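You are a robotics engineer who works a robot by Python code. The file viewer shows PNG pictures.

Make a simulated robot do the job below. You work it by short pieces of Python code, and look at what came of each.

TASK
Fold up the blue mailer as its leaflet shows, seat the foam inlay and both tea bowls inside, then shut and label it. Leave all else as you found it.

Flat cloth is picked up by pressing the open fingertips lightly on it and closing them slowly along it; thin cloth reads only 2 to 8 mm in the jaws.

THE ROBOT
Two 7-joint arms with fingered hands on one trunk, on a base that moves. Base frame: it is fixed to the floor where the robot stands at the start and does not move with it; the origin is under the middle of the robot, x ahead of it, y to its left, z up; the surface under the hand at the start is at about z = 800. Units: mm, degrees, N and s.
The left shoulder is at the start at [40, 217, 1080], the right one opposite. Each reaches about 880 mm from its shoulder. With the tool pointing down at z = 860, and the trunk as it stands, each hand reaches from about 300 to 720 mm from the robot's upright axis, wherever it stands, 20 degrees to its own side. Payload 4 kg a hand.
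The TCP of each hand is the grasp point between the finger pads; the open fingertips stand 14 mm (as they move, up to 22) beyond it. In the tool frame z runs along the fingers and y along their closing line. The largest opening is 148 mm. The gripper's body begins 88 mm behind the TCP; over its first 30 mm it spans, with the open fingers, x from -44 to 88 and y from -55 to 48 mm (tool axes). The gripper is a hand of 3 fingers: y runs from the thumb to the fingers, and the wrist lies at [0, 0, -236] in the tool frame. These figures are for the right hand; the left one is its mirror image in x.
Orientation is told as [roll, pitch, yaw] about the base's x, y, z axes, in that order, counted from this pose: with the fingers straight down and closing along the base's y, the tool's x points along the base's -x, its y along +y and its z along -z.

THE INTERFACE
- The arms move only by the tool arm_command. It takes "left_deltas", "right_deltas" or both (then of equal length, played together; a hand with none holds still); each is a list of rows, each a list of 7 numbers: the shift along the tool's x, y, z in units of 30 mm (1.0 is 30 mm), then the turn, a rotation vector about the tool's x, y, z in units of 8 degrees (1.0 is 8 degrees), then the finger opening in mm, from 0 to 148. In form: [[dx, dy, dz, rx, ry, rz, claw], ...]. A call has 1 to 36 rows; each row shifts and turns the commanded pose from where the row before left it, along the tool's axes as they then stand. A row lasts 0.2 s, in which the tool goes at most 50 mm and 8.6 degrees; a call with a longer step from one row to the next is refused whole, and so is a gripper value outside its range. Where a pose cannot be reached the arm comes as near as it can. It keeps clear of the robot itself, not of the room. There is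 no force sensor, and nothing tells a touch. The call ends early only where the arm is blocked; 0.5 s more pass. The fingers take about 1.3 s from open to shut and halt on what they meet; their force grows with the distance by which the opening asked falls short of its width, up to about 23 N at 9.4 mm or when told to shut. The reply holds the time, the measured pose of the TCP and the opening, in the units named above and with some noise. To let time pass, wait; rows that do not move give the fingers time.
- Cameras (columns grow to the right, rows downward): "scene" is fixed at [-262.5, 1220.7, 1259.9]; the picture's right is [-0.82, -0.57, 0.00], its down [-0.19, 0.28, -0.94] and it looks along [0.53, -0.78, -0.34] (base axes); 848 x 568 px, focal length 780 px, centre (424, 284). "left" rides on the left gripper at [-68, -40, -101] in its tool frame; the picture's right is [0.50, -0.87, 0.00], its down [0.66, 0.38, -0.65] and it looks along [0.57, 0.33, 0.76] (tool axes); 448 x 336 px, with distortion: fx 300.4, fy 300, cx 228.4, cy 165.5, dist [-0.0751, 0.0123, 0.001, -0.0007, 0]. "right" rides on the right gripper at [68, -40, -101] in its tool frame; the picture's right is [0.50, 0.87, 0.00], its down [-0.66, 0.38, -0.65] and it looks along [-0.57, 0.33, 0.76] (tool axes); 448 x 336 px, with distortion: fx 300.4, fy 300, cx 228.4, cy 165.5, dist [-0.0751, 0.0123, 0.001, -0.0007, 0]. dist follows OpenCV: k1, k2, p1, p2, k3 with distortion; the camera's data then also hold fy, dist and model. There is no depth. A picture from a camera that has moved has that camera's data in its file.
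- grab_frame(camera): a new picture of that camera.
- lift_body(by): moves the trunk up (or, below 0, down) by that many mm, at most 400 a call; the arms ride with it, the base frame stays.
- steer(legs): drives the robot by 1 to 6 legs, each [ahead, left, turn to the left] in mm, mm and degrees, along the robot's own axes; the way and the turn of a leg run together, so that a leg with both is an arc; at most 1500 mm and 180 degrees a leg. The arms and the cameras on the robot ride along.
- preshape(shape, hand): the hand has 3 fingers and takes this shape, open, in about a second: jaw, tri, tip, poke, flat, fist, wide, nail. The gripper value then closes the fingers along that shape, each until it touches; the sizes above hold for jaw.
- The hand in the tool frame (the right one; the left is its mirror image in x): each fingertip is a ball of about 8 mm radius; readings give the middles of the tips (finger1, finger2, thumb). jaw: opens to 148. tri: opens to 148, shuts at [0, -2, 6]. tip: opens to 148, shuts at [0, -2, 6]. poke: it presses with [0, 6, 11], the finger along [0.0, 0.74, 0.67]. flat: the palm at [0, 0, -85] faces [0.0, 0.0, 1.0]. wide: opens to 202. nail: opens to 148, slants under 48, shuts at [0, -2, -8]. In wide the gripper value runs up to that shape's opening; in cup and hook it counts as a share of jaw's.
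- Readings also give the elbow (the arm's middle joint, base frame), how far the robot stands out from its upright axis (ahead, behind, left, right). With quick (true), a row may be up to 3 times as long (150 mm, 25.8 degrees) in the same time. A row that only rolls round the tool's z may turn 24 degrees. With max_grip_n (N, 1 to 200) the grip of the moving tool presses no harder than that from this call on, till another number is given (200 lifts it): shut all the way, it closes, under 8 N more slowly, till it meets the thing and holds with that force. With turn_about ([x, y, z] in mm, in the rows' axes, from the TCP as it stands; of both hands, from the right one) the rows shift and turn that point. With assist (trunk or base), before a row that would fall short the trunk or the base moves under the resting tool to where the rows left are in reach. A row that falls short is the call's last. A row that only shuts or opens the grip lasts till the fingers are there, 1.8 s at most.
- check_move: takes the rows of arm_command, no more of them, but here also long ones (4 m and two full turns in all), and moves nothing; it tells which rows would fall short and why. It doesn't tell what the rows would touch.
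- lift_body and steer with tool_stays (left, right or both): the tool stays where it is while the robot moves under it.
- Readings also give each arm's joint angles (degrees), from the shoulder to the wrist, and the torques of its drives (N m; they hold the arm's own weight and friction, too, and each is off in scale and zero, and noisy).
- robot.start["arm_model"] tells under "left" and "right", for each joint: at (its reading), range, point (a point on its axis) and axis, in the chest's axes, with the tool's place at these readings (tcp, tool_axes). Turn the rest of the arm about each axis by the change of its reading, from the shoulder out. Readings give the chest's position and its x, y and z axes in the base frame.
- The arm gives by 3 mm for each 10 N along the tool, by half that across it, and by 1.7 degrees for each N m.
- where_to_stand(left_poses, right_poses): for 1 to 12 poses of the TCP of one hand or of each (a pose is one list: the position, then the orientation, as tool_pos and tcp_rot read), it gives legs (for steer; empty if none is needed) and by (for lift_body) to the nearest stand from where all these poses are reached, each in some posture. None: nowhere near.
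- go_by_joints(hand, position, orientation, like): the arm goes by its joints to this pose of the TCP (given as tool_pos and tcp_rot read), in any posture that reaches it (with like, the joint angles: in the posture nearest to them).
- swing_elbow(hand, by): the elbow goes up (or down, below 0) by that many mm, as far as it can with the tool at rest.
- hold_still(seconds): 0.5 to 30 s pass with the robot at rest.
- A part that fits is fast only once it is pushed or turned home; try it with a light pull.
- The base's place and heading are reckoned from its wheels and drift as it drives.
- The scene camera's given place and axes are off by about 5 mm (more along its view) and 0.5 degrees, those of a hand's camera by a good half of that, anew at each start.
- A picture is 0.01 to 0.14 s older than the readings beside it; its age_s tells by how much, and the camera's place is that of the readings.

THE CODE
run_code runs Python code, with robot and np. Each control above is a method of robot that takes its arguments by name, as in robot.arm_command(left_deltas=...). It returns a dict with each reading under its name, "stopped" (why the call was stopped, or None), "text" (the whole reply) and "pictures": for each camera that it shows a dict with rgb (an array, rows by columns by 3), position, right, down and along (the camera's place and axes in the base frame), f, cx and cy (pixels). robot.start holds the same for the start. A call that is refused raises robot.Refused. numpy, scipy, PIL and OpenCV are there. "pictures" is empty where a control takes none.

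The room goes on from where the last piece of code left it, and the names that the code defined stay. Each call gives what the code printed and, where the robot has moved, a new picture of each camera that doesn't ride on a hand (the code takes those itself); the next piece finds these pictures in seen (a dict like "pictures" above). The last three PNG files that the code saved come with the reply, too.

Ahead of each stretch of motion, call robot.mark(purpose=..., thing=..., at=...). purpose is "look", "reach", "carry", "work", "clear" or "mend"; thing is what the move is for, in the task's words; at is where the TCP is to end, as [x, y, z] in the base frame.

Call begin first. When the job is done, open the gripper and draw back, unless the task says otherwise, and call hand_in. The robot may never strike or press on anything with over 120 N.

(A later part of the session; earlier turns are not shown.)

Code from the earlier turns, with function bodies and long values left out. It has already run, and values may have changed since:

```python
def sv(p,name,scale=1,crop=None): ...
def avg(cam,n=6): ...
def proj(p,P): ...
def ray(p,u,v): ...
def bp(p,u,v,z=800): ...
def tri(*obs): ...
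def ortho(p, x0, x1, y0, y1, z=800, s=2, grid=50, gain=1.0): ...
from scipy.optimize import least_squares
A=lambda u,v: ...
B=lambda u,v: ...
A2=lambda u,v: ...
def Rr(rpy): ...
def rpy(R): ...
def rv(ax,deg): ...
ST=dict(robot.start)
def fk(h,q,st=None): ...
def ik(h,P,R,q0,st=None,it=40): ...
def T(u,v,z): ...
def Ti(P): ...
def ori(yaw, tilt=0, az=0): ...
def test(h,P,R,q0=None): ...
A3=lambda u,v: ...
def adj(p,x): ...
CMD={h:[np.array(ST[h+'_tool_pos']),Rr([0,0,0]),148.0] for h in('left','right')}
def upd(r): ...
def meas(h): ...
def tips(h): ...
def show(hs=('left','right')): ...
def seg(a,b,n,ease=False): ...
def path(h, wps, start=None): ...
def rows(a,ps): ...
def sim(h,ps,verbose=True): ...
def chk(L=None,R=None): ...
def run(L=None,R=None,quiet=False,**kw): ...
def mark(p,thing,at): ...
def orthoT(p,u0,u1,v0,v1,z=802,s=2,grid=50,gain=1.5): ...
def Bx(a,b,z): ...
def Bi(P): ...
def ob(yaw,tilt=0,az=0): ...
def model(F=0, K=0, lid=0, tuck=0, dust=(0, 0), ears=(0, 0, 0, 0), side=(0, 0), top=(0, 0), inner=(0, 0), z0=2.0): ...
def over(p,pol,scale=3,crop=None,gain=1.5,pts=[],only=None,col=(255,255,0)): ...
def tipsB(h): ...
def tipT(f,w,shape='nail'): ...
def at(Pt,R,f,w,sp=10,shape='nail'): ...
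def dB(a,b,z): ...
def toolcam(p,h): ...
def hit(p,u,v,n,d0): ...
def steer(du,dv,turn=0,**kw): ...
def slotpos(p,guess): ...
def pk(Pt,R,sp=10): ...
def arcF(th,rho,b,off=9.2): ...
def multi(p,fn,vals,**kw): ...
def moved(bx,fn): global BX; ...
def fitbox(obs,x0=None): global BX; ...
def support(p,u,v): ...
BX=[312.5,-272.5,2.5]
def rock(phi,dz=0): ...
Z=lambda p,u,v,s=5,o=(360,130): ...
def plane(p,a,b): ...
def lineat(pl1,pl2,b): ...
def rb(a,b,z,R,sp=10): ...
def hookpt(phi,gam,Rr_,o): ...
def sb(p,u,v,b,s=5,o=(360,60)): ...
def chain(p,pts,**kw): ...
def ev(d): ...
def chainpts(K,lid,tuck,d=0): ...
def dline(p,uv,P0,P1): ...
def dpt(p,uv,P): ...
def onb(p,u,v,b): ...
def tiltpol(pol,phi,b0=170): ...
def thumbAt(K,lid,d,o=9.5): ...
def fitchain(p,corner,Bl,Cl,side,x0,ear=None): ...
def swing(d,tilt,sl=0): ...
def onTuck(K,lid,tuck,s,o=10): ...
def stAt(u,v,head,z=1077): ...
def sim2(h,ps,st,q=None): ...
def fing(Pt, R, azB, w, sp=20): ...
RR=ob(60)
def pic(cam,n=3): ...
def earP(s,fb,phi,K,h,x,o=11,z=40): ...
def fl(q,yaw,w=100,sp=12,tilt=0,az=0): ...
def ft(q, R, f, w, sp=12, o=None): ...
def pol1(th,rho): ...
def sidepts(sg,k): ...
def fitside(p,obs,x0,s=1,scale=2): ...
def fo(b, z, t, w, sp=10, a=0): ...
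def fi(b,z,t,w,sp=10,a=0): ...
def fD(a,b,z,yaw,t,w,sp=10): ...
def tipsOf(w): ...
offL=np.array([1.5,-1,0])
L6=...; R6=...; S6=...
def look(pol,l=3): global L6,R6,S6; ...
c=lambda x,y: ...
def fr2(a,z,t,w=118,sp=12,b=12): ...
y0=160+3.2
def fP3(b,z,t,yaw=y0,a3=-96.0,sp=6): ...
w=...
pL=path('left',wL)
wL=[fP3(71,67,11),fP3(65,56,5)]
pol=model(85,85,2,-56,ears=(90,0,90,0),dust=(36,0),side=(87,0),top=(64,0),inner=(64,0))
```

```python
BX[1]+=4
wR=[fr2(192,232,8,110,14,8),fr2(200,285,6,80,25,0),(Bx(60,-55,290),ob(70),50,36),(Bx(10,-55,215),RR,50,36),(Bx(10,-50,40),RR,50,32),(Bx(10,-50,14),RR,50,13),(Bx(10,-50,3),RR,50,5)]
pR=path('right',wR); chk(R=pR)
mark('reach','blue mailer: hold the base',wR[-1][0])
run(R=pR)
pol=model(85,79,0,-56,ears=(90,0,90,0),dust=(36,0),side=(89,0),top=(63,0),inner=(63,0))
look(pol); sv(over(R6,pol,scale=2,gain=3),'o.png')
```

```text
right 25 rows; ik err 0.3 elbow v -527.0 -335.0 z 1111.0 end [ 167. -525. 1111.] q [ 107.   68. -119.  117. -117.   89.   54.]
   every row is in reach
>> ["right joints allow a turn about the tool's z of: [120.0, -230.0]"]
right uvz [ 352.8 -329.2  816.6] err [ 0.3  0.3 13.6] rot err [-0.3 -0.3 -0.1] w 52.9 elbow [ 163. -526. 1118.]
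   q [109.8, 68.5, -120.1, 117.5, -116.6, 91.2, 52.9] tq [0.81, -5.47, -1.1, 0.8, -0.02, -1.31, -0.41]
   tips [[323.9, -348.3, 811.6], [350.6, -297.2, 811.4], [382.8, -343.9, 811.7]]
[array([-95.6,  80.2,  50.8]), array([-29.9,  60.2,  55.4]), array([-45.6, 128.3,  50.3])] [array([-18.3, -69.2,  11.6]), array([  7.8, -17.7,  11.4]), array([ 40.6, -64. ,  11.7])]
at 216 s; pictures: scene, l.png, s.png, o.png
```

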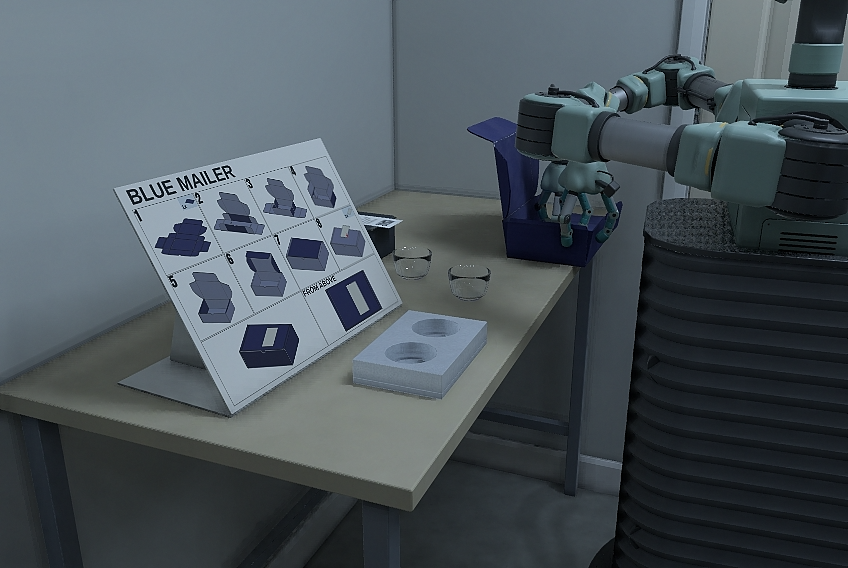

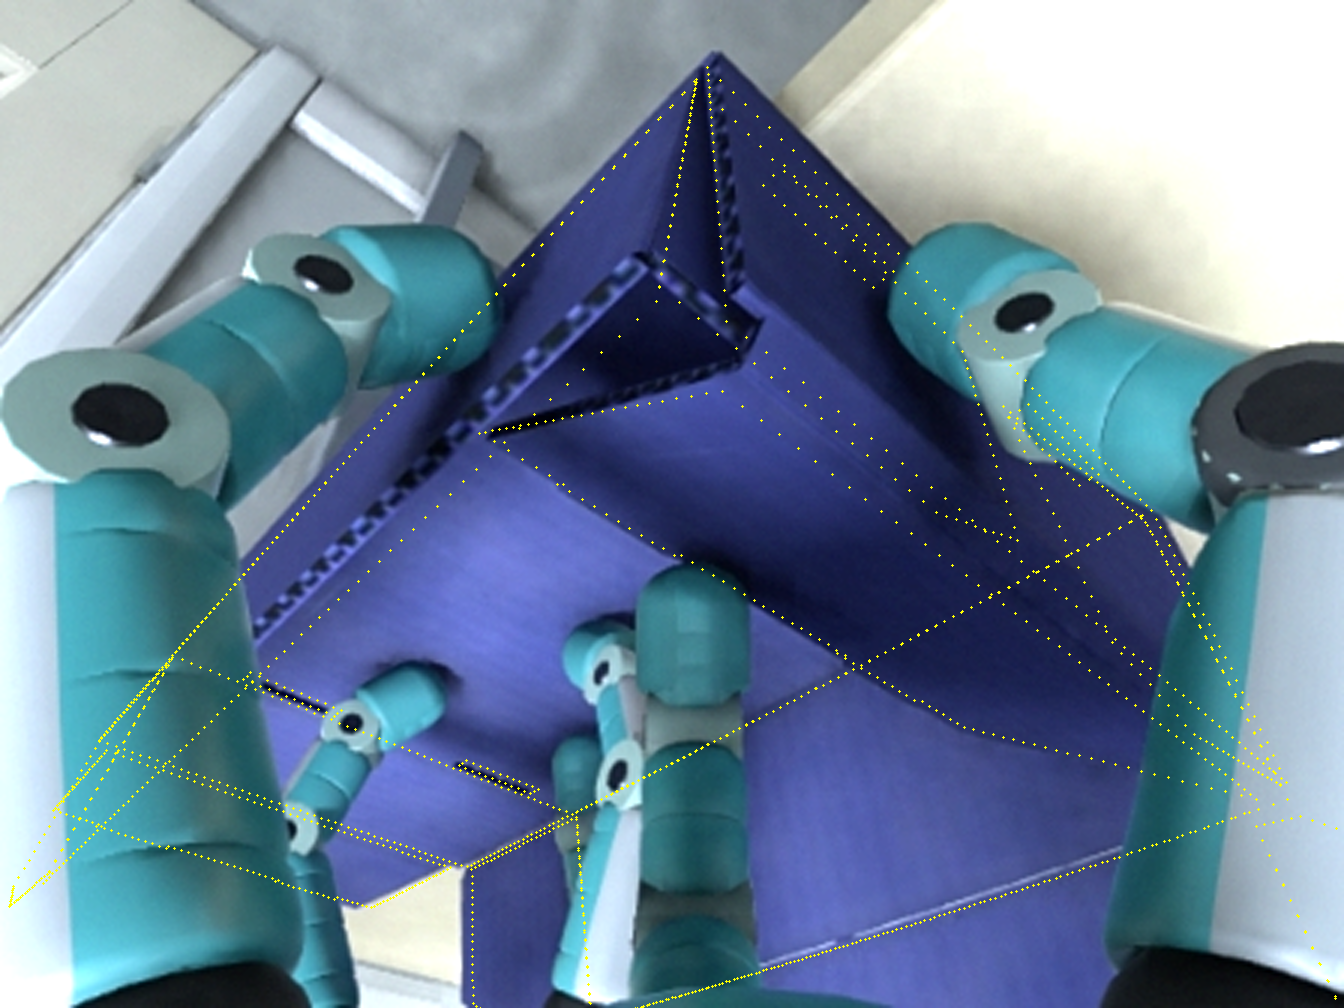

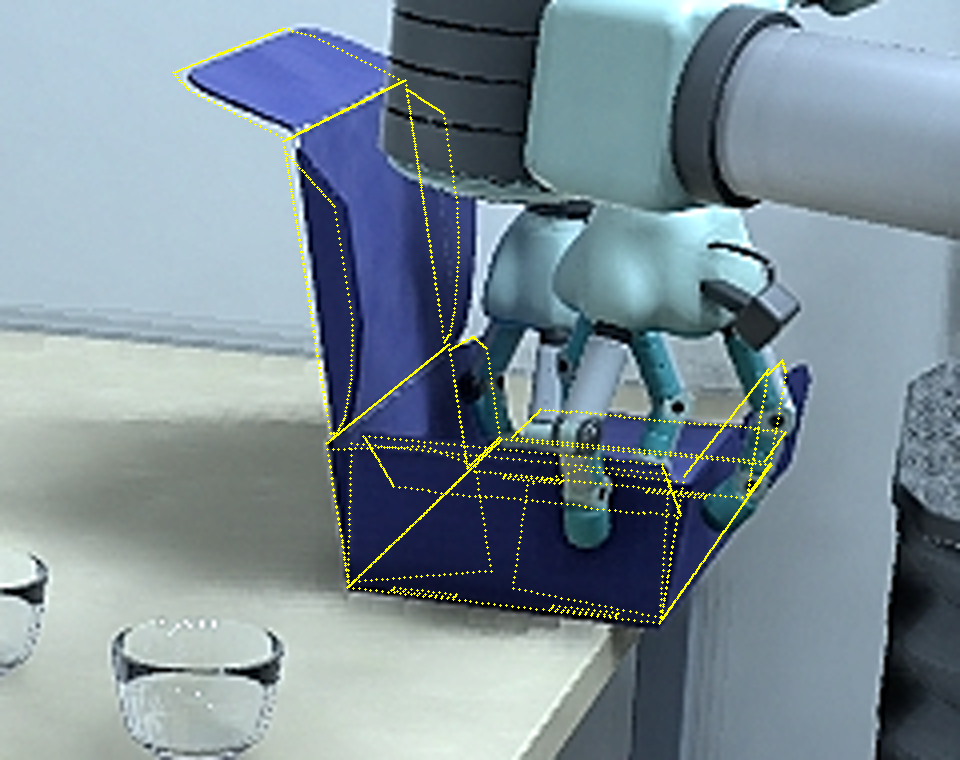

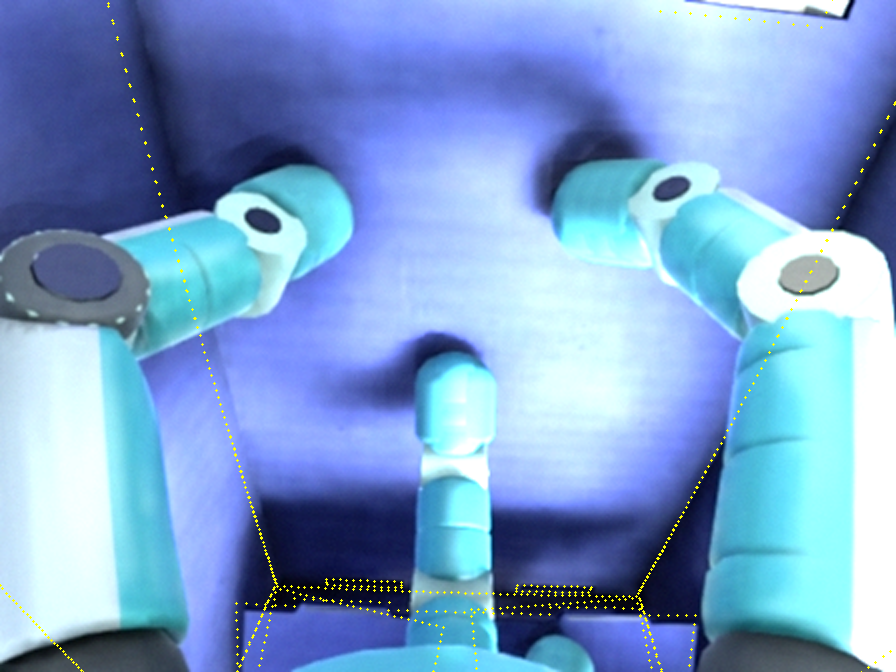

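```python
offL=np.array([1.5,0,0])
def fY(az3,a1,z,t=0,b2=128.,sp=8,w=64):
    # az3: azimuth of the free finger seen from the pressing one
    x=fD(a1,0,z,az3,t,w,sp); p2=Bi(x[0]+x[1]@tipT(270,w,'jaw'))-offL
    return fD(a1,b2-p2[1],z,az3,t,w,sp)
wL=[fY(150,-41,56,4),fY(140,-50,56,3),fY(130,-57,54,2),fY(119,-57,50,1),fY(107,-48,42),fY(96,-40,34),fY(89,-36,31,sp=6)]
for w in wL: print(tipsOf(w))
pL=path('left',wL); chk(pL)
mark('work','blue mailer: left inner wall',wL[-1][0])
run(pL)
pol=model(85,85,0,-56,ears=(90,0,90,0),dust=(36,0),side=(90,0),top=(86,0),inner=(87,0))
look(pol); sv(np.clip(R6['rgb']*4,0,255),'o.png',5,(110,230,370,336))
```

```text
[[-41.0, 59.0, 56.0], [-101.0, 93.0, 52.0], [-41.0, 128.0, 52.0]]
[[-50.0, 60.0, 56.0], [-103.0, 104.0, 53.0], [-38.0, 128.0, 53.0]]
[[-57.0, 63.0, 54.0], [-102.0, 116.0, 52.0], [-33.0, 128.0, 52.0]]
[[-57.0, 69.0, 50.0], [-91.0, 129.0, 49.0], [-21.0, 128.0, 49.0]]
[[-48.0, 77.0, 42.0], [-68.0, 144.0, 42.0], [-1.0, 128.0, 42.0]]
[[-40.0, 87.0, 34.0], [-47.0, 156.0, 34.0], [16.0, 128.0, 34.0]]
[[-36.0, 94.0, 31.0], [-35.0, 164.0, 31.0], [25.0, 128.0, 31.0]]
left 23 rows; ik err 0.1 elbow v 106.0 121.0 z 1102.0 end [ 284.  121. 1118.] q [  97.  -16. -100.   77. -109.   95.   56.]
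   every row is in reach
>> ["left joints allow a turn about the tool's z of: [230.0, -120.0]"]
left uvz [ 324.5 -153.1  845.8] err [-6.3 -2.6  8.8] rot err [-2.7  1.3  0.7] w 66.4 elbow [ 288.  133. 1118.]
   q [97.4, -15.1, -98.4, 79.3, -107.7, 94.1, 58.2] tq [11.98, 4.18, -0.26, -1.75, -2.62, -0.59, -0.5]
   tips [[308.7, -125.5, 840.0], [288.9, -210.6, 845.0], [354.6, -153.8, 841.4]]
[array([-36.3, 153.4,  40. ]), array([-55. ,  68.1,  45. ]), array([  9.9, 125.6,  41.4])] [array([ -7.7, -64.4,  10.6]), array([ 12.2, -26.3,  11.6]), array([ 39.8, -64.7,  11.7])]
at 221 s; pictures: scene, l.png, s.png, o.png
```

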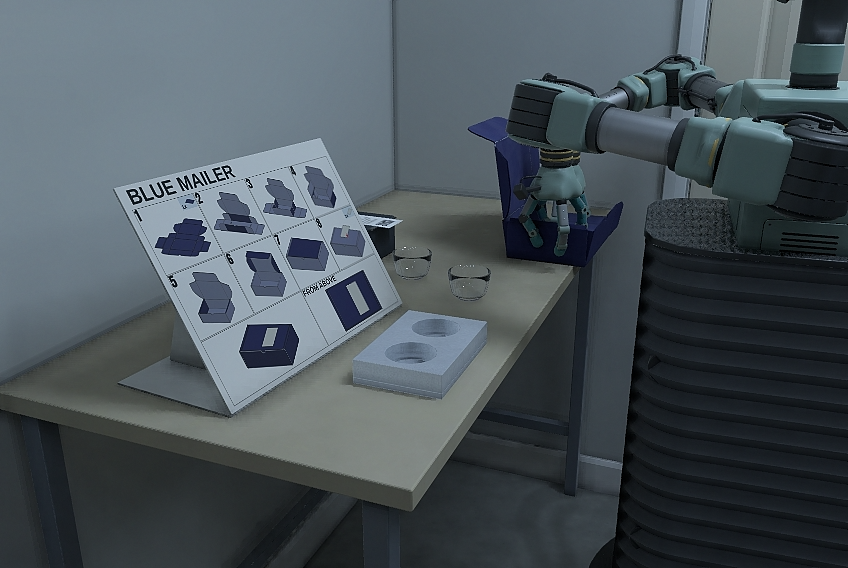

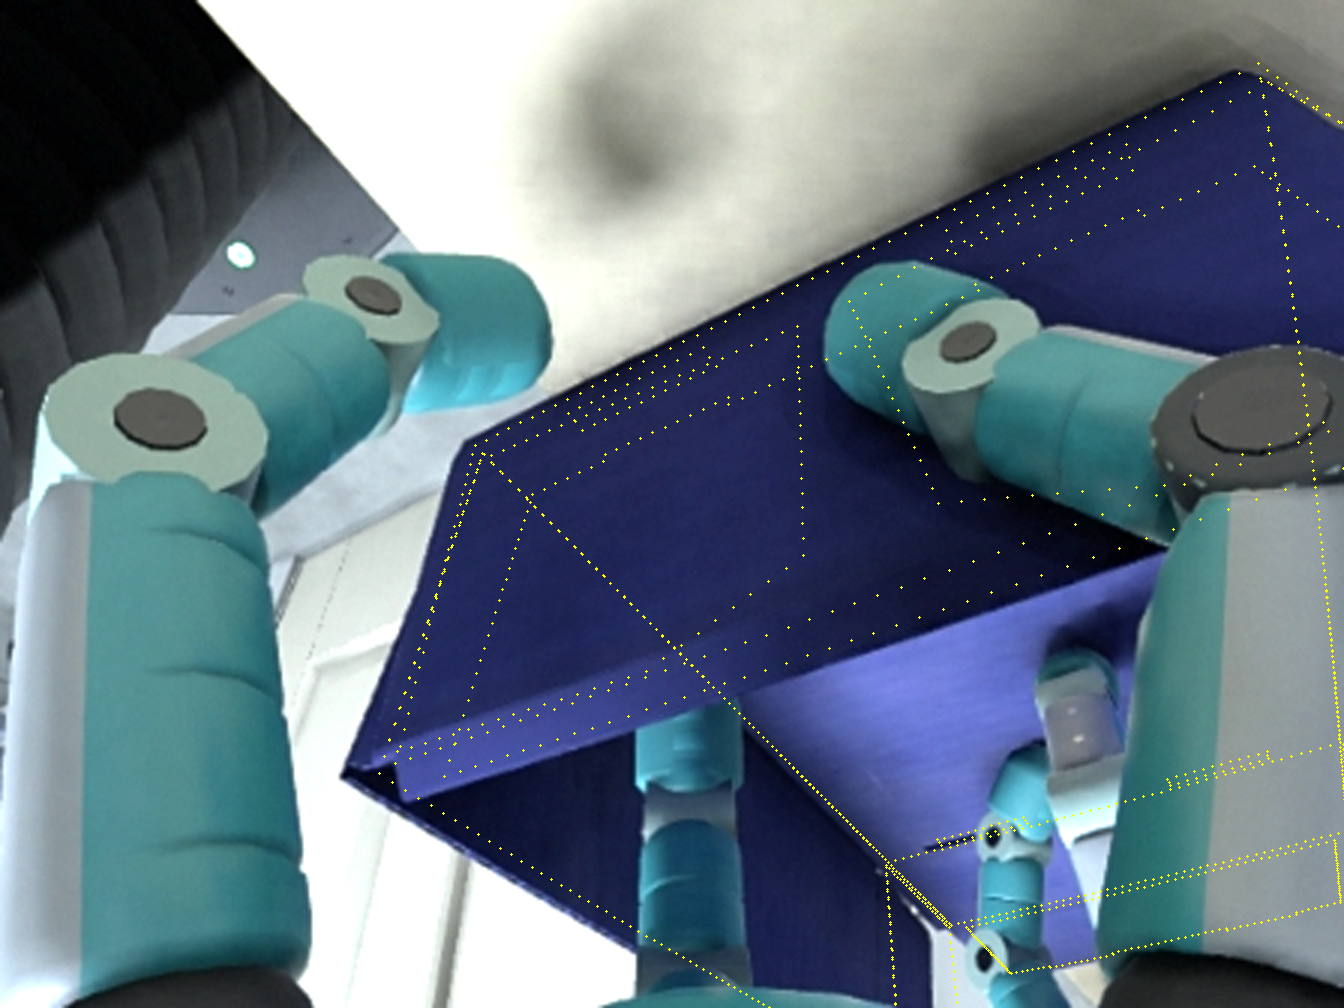

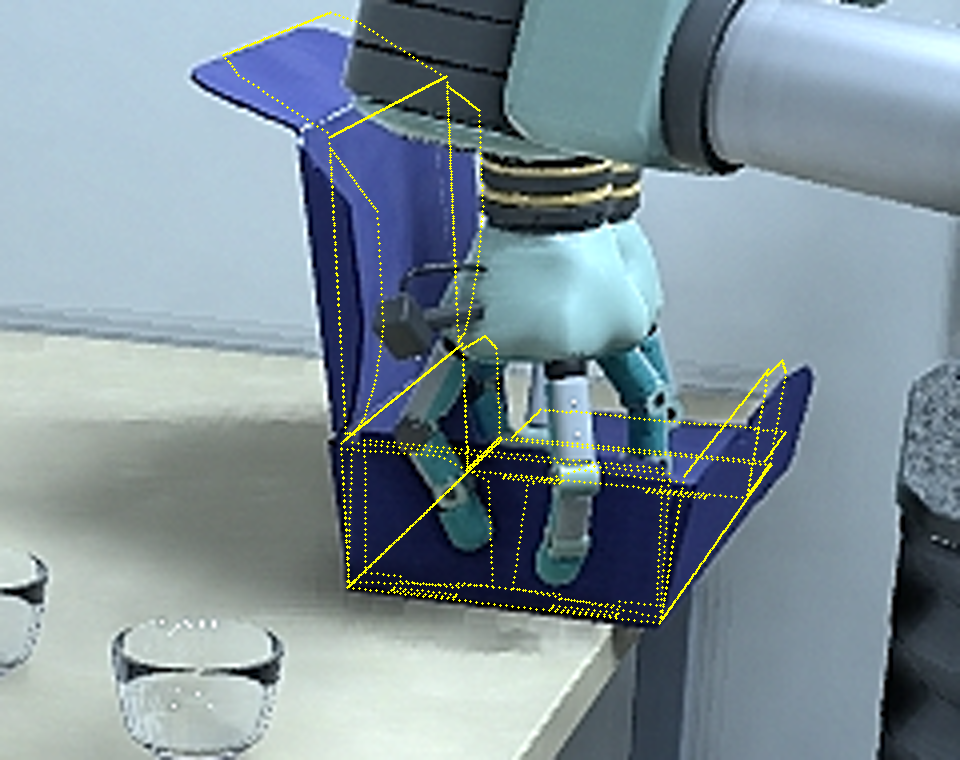

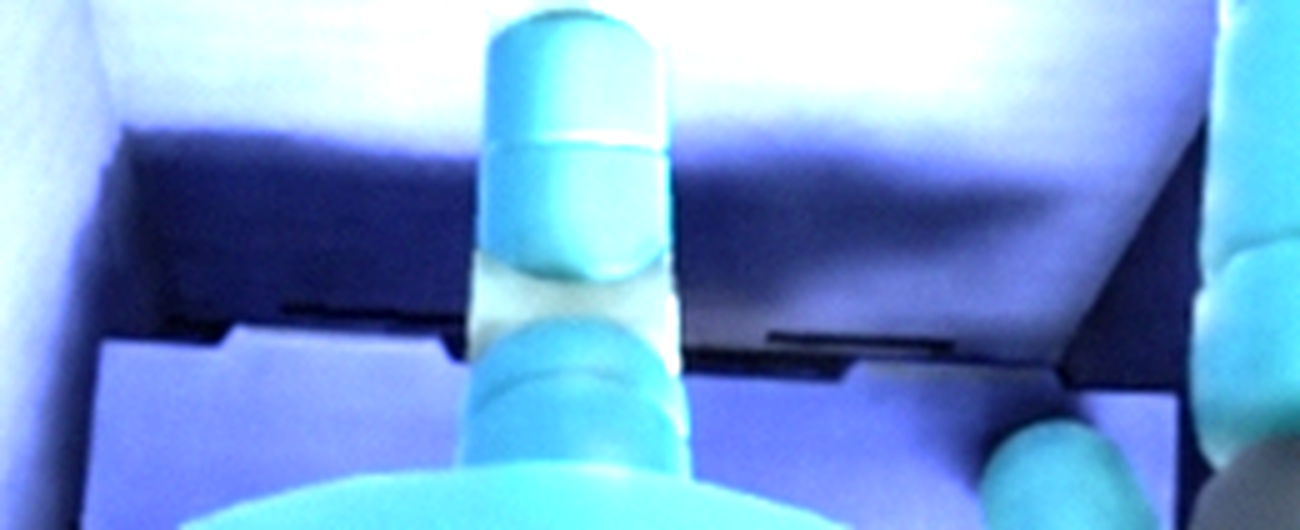

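```python
Sa,La,Ra=S6,L6,R6
r=robot.hold_still(seconds=2.0); upd(r); show()
look(pol); sv(np.clip(R6['rgb']*4,0,255),'o.png',5,(110,230,370,336))
d=np.abs(S6['rgb']-Sa['rgb']).mean(2); print(d[110:140,460:520].max(),d[195:240,590:630].max())
sv(np.clip(L6['rgb']*3,0,255),'l.png',8,(100,190,260,290))
def wrench(h,t0):
    q=ST[h+'_joint angles']; p,Rc,pts,axs=fk(h,q); J=np.array([np.r_[np.cross(a,p-o)/1000,a] for a,o in zip(axs,pts)])
    W=np.linalg.lstsq(J,-(np.array(ST[h+'_joint torques'])-t0),rcond=None)[0]; return Ti(W[:3]).round(1),Ti(W[3:]).round(2)
print(wrench('left',np.array([16.6,0.8,7.6,0,0.1,-0.4,-0.1])))
```

```text
left uvz [ 324.6 -153.   845.7] err [-6.2 -2.5  8.7] rot err [-2.7  1.3  0.5] w 66.4 elbow [ 288.  133. 1118.]
   q [97.4, -15.0, -98.4, 79.3, -107.8, 94.1, 58.2] tq [12.48, 3.89, -0.47, -1.83, -2.62, -0.44, -0.47]
   tips [[308.9, -125.3, 839.9], [288.8, -210.4, 844.9], [354.7, -153.9, 841.3]]
right uvz [ 355.6 -330.5  814.7] err [ 3.1 -1.  11.7] rot err [-0.4 -1.5 -0.1] w 48.2 elbow [ 161. -524. 1116.]
   q [109.5, 68.7, -120.1, 117.7, -117.5, 90.3, 53.7] tq [0.85, -4.26, -0.76, 2.42, 1.62, 0.25, -0.41]
   tips [[334.5, -343.7, 810.6], [354.9, -305.8, 811.6], [382.1, -344.5, 811.7]]
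[array([-36.1, 153.6,  39.9]), array([-55.1,  68.3,  44.9]), array([ 10.1, 125.6,  41.3])] [array([ -7.7, -64.4,  10.6]), array([ 12.2, -26.3,  11.6]), array([ 39.8, -64.7,  11.7])]
52.0 11.666666666666666
(array([-10.3,  -2.2,  19. ]), array([-0.94,  0.1 ,  0.37]))
at 223 s; pictures: scene, s.png, o.png, l.png
```

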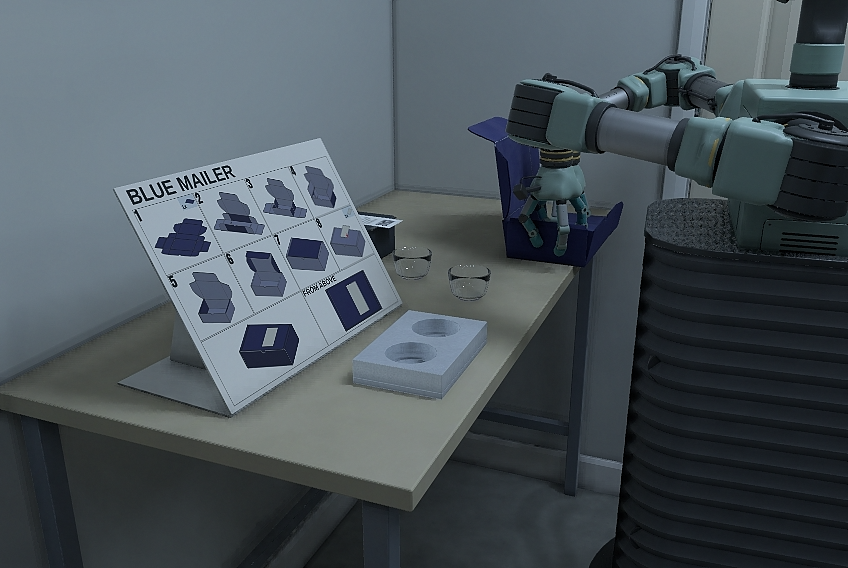

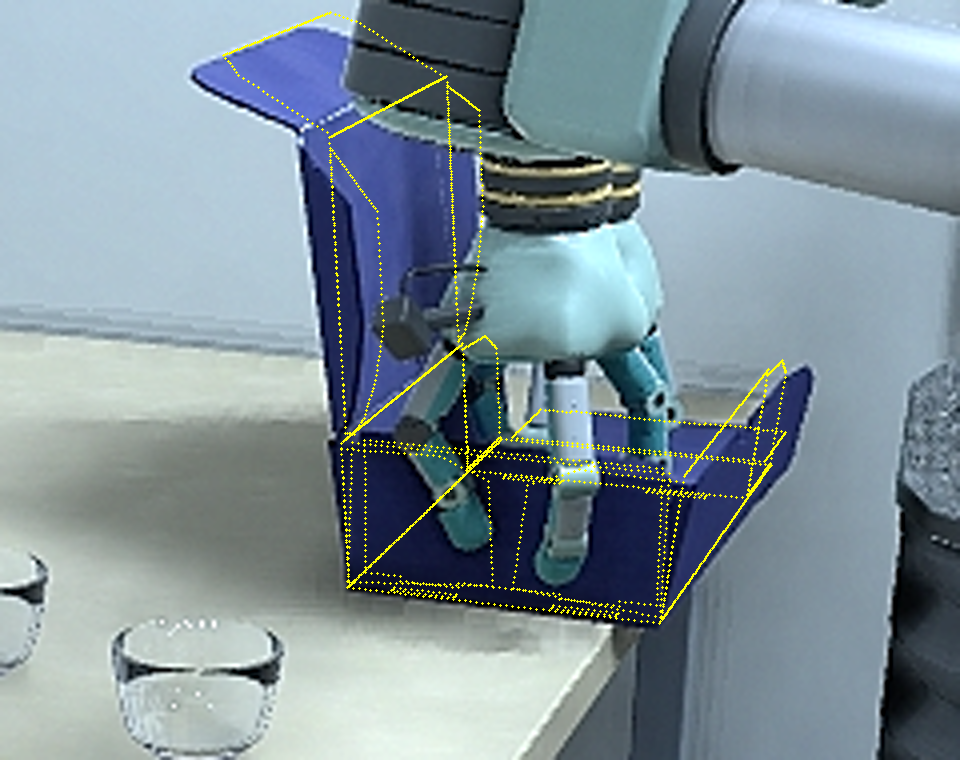

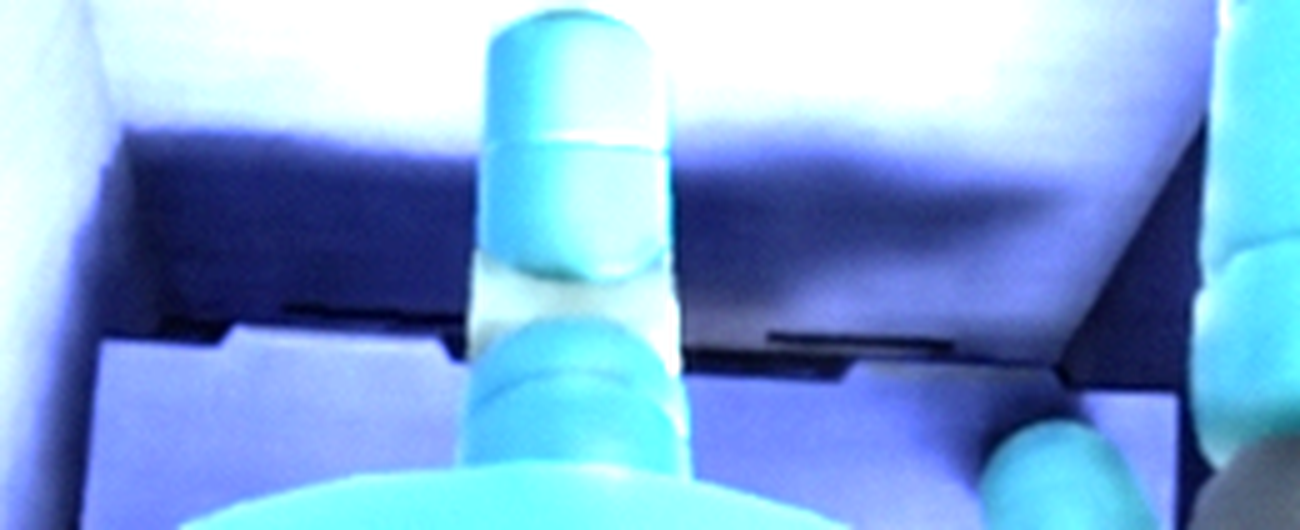

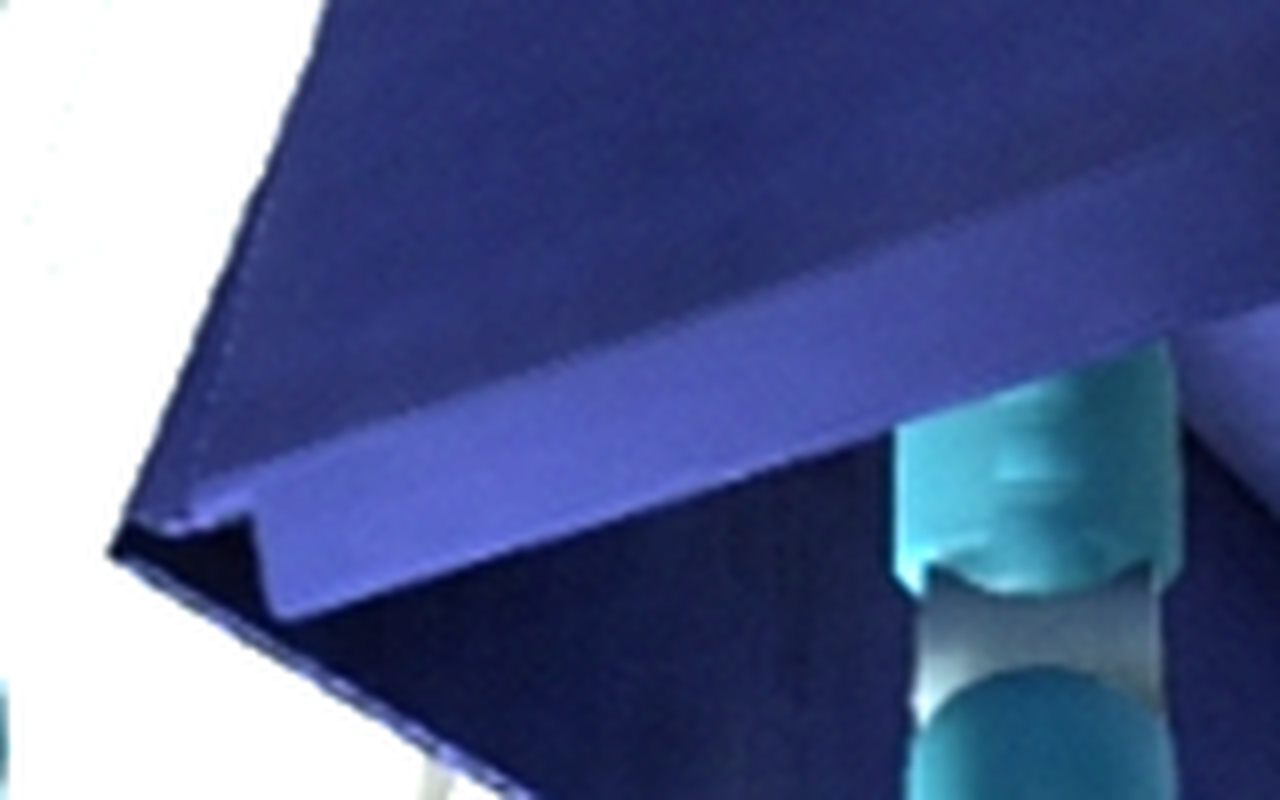

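```python
def ona(p,u,v,a):
    r=ray(p,u,v); o=Bi(p['position']); d=Bi(p['position']+r)-o; return o+d*(a-o[0])/d[0]
c=lambda x,y:(100+x/8,190+y/8)
for a in (-70,-73): print(a,[ona(L6,*c(*xy),a).round(1) for xy in [(252,490),(255,512),(285,622)]])
print('H2 corner',ona(L6,*c(192,503),-76.5).round(1),'H1 corner',ona(L6,465/3,440/3,-76.5).round(1),'front top',onb(L6,*c(110,550),114).round(1))
c=lambda x,y:(110+x/5,230+y/5)
X=[ona(R6,*c(103,342),72),ona(R6,*c(1176,395),-72)]; print('inner edge',[x.round(1) for x in X])
def res(x):
    return dpt(R6,np.array(c(103,342)),Bx(72+x[2],x[0],x[1]))+dpt(R6,np.array(c(1176,395)),Bx(-72+x[2],x[0],x[1]))
o=least_squares(res,[60,30,0]); print(o.x.round(1),np.round(o.fun,1))
for xy in [(285,308),(768,337),(953,347)]:
    r=ray(R6,*c(*xy)); P=R6['position']+r*(802-R6['position'][2])/r[2]; print(Bi(P).round(1))
```

```text
-70 [array([-70. , 122.1,  78.3]), array([-70. , 121.6,  79.3]), array([-70. , 117.9,  83.9])]
-73 [array([-73. , 119.6,  76.2]), array([-73. , 119.1,  77.2]), array([-73. , 115.3,  81.9])]
H2 corner [-76.5 120.6  76.4] H1 corner [-76.5 118.9   3.1] front top [-91.2 114.   72.1]
inner edge [array([72. , 68.5, 27.2]), array([-72. ,  66.3,  28.6])]
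[67.1 28.  -0.4] [-0.   0.2  0.  -0.2]
[ 55.3 106.8   2. ]
[-23.8 108.1   2. ]
[-54.8 109.1   2. ]
at 223 s; pictures: none, as the robot has not moved
```

```python
wL=[fY(104,-38,43,sp=10),fY(120,-15,46,b2=128.,sp=10)]
for w in wL: print(tipsOf(w))
mark('mend','blue mailer: left inner wall',wL[-1][0])
run(path('left',wL))
pol=model(80,80,0,-56,ears=(90,0,90,0),dust=(36,0),side=(90,0),top=(40,0),inner=(98,0))
look(pol); sv(np.clip(R6['rgb']*4,0,255),'o.png',5,(110,230,370,336))
```

```text
[[-38.0, 80.0, 43.0], [-55.0, 147.0, 43.0], [12.0, 128.0, 43.0]]
[[-15.0, 68.0, 46.0], [-50.0, 128.0, 46.0], [20.0, 128.0, 46.0]]
>> ["left joints allow a turn about the tool's z of: [260.0, -90.0]"]
left uvz [ 328.2 -171.8  851.3] err [-2.8 -0.6 -0.7] rot err [-0.   0.2  0. ] w 65.0 elbow [ 283.  104. 1122.]
   q [97.9, -19.7, -97.7, 73.4, -110.0, 98.8, 85.6] tq [17.67, 1.87, 6.98, -0.99, -0.17, -0.35, -0.03]
   tips [[295.9, -151.8, 845.7], [326.1, -217.1, 846.8], [361.6, -152.9, 846.4]]
[array([-48.7, 126.9,  45.7]), array([-17.8,  62. ,  46.8]), array([ 16.9, 126.6,  46.4])] [array([ -7.3, -64.4,  10.7]), array([ 12.7, -26.3,  11.7]), array([ 40.3, -64.8,  11.8])]
at 225 s; pictures: scene, l.png, s.png, o.png
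```

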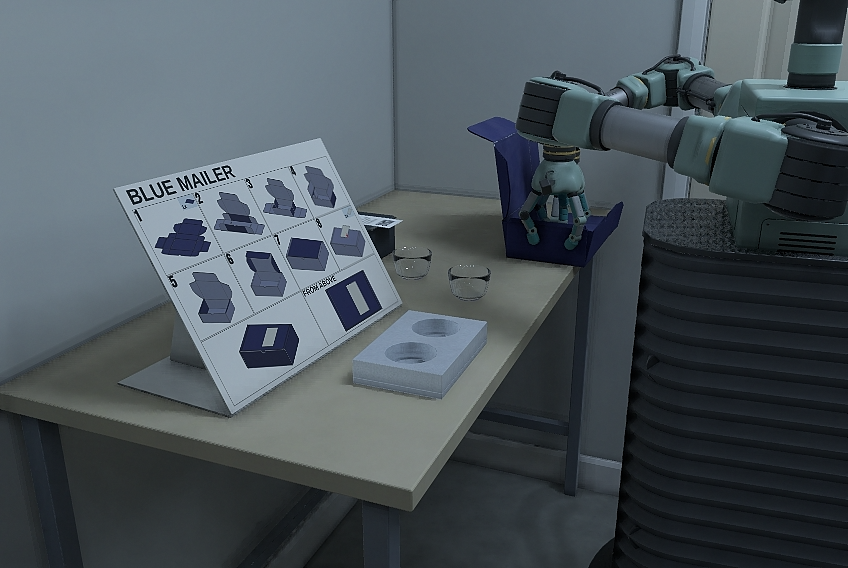

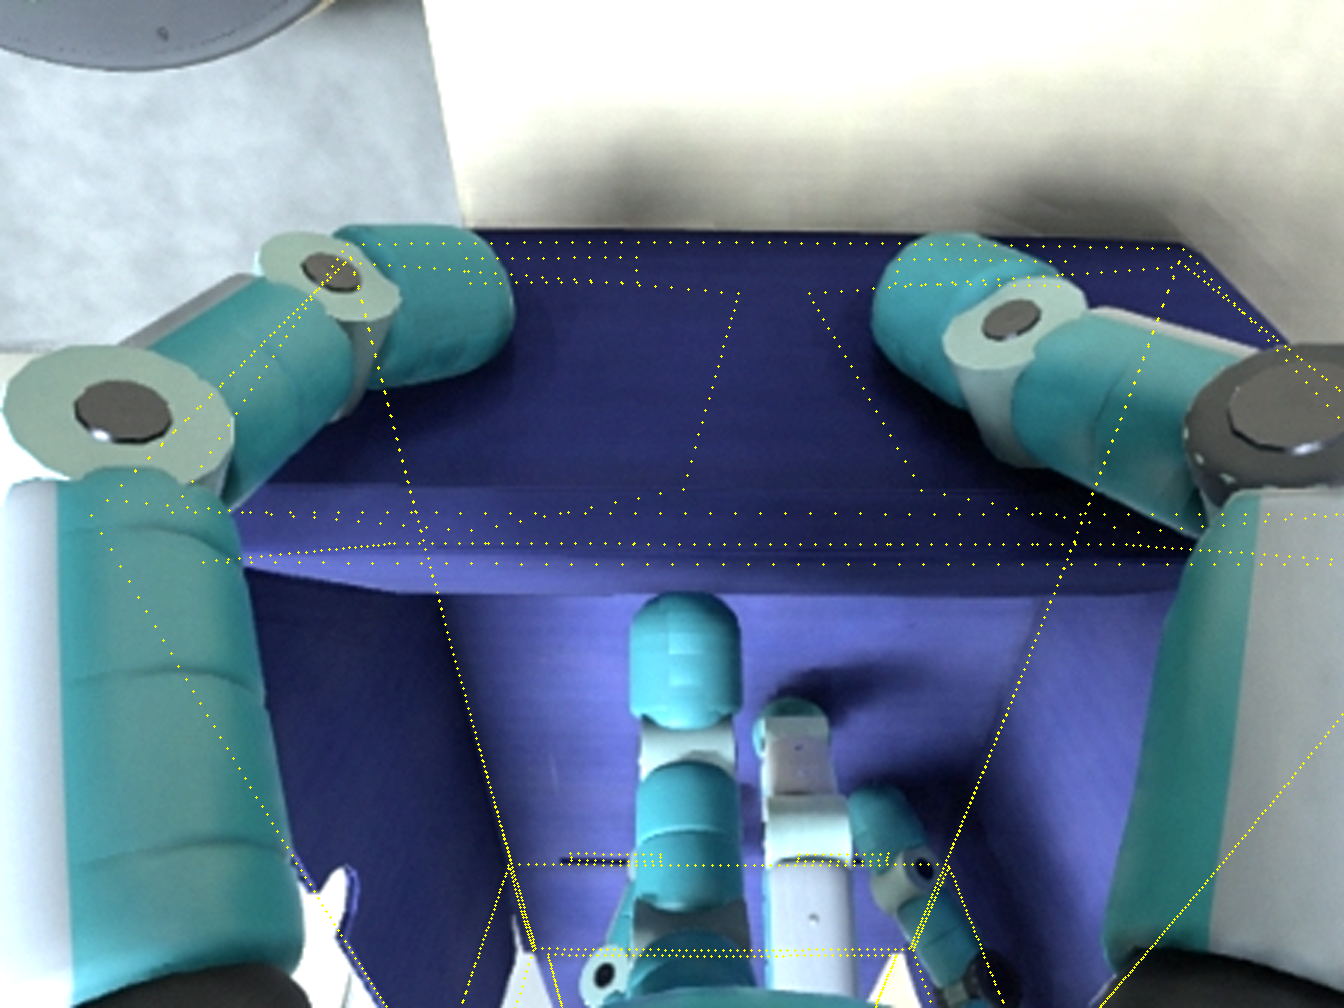

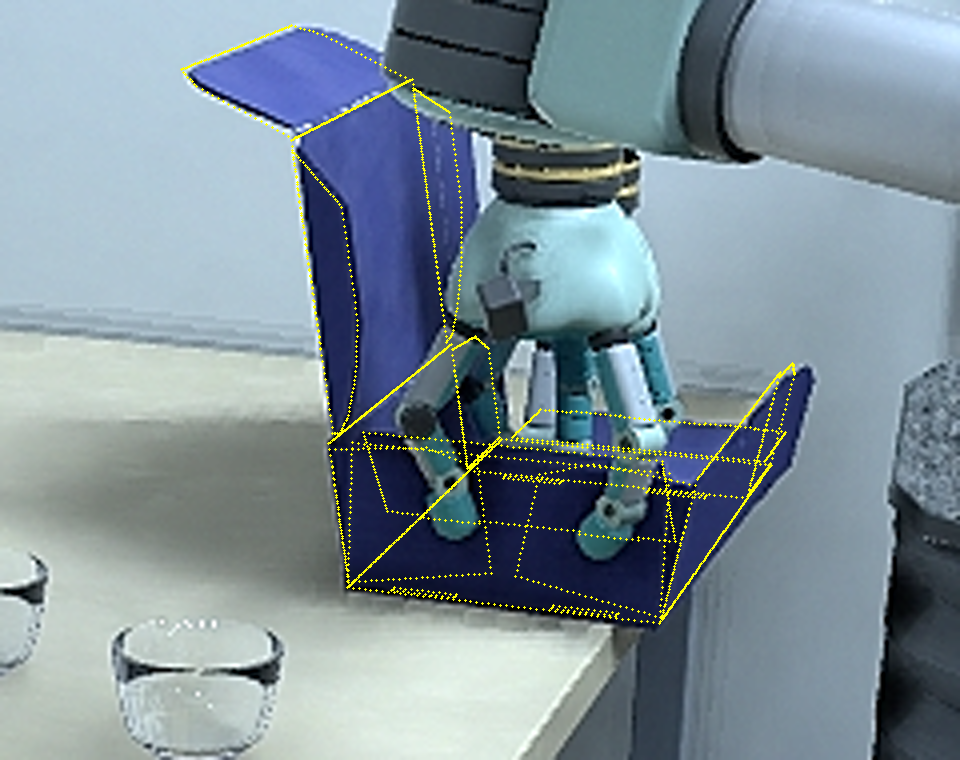

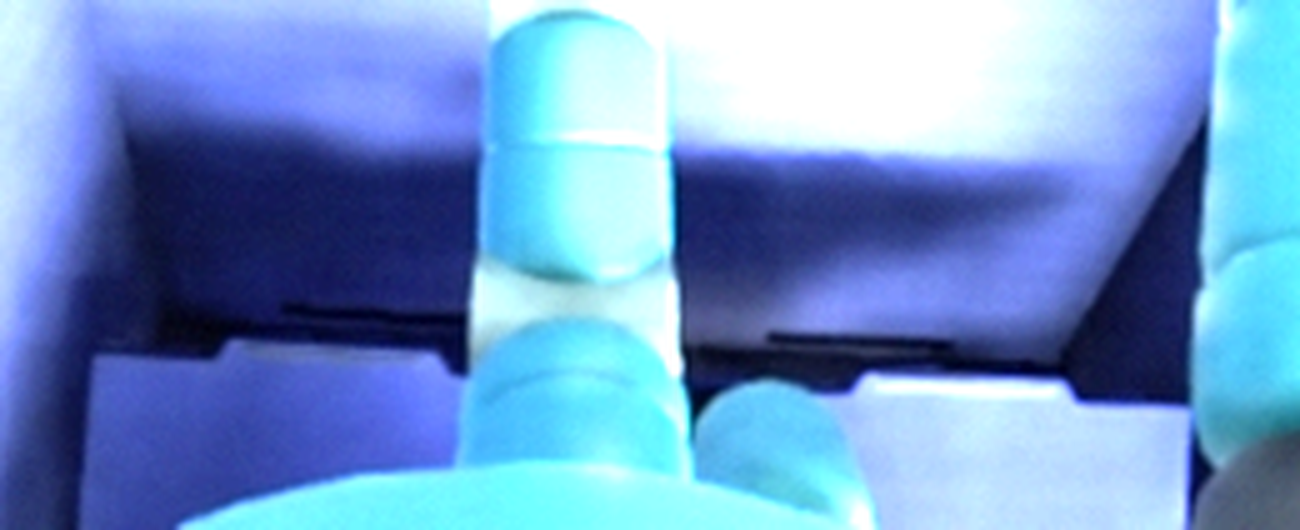

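```python
P,R,w=CMD['left']
mark('carry','blue mailer',P+T(-20,129,5))
run(path('left',[(P+[0,0,5],R,58,5),(P+[0,0,5],R,0,5)])[:1]+[[P+[0,0,5],R,0.]],max_grip_n=5)
wR=[(Bx(10,-50,25),RR,50,11),(Bx(0,-75,125),ob(45),50,33)]
run(R=path('right',wR))
look(pol)
```

```text
>> ["left joints allow a turn about the tool's z of: [260.0, -90.0]"]
left uvz [ 329.2 -171.4  856. ] err [-1.7 -0.2 -1. ] rot err [0.  0.1 0.1] w 54.9 elbow [ 283.  102. 1123.]
   q [98.3, -19.6, -97.4, 73.4, -109.8, 99.1, 85.5] tq [17.47, 1.41, 8.31, -0.35, 0.25, -0.61, -0.11]
   tips [[303.2, -153.8, 851.0], [328.5, -211.1, 851.0], [358.3, -155.3, 849.9]]
>> ["right joints allow a turn about the tool's z of: [120.0, -230.0]"]
right uvz [ 341.5 -354.9  924.2] err [-0.6 -0.6 -0.8] rot err [ 0.2  0.1 -0.1] w 49.7 elbow [ 126. -538. 1149.]
   q [124.7, 72.8, -116.3, 116.9, -114.9, 112.0, 56.5] tq [10.96, -8.39, 7.92, -0.25, 0.09, 0.36, -0.28]
   tips [[310.5, -363.0, 918.0], [350.7, -323.9, 917.7], [364.5, -378.3, 918.5]]
[array([-38.9, 121.1,  50.2]), array([-15.6,  67.4,  49. ]), array([ 11.4, 120.6,  50.3])] [array([-31.5, -84.1, 118. ]), array([  8.2, -44.4, 117.7]), array([ 22.7, -98.6, 118.5])]
at 228 s; pictures: scene, l.png, s.png, o.png
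```

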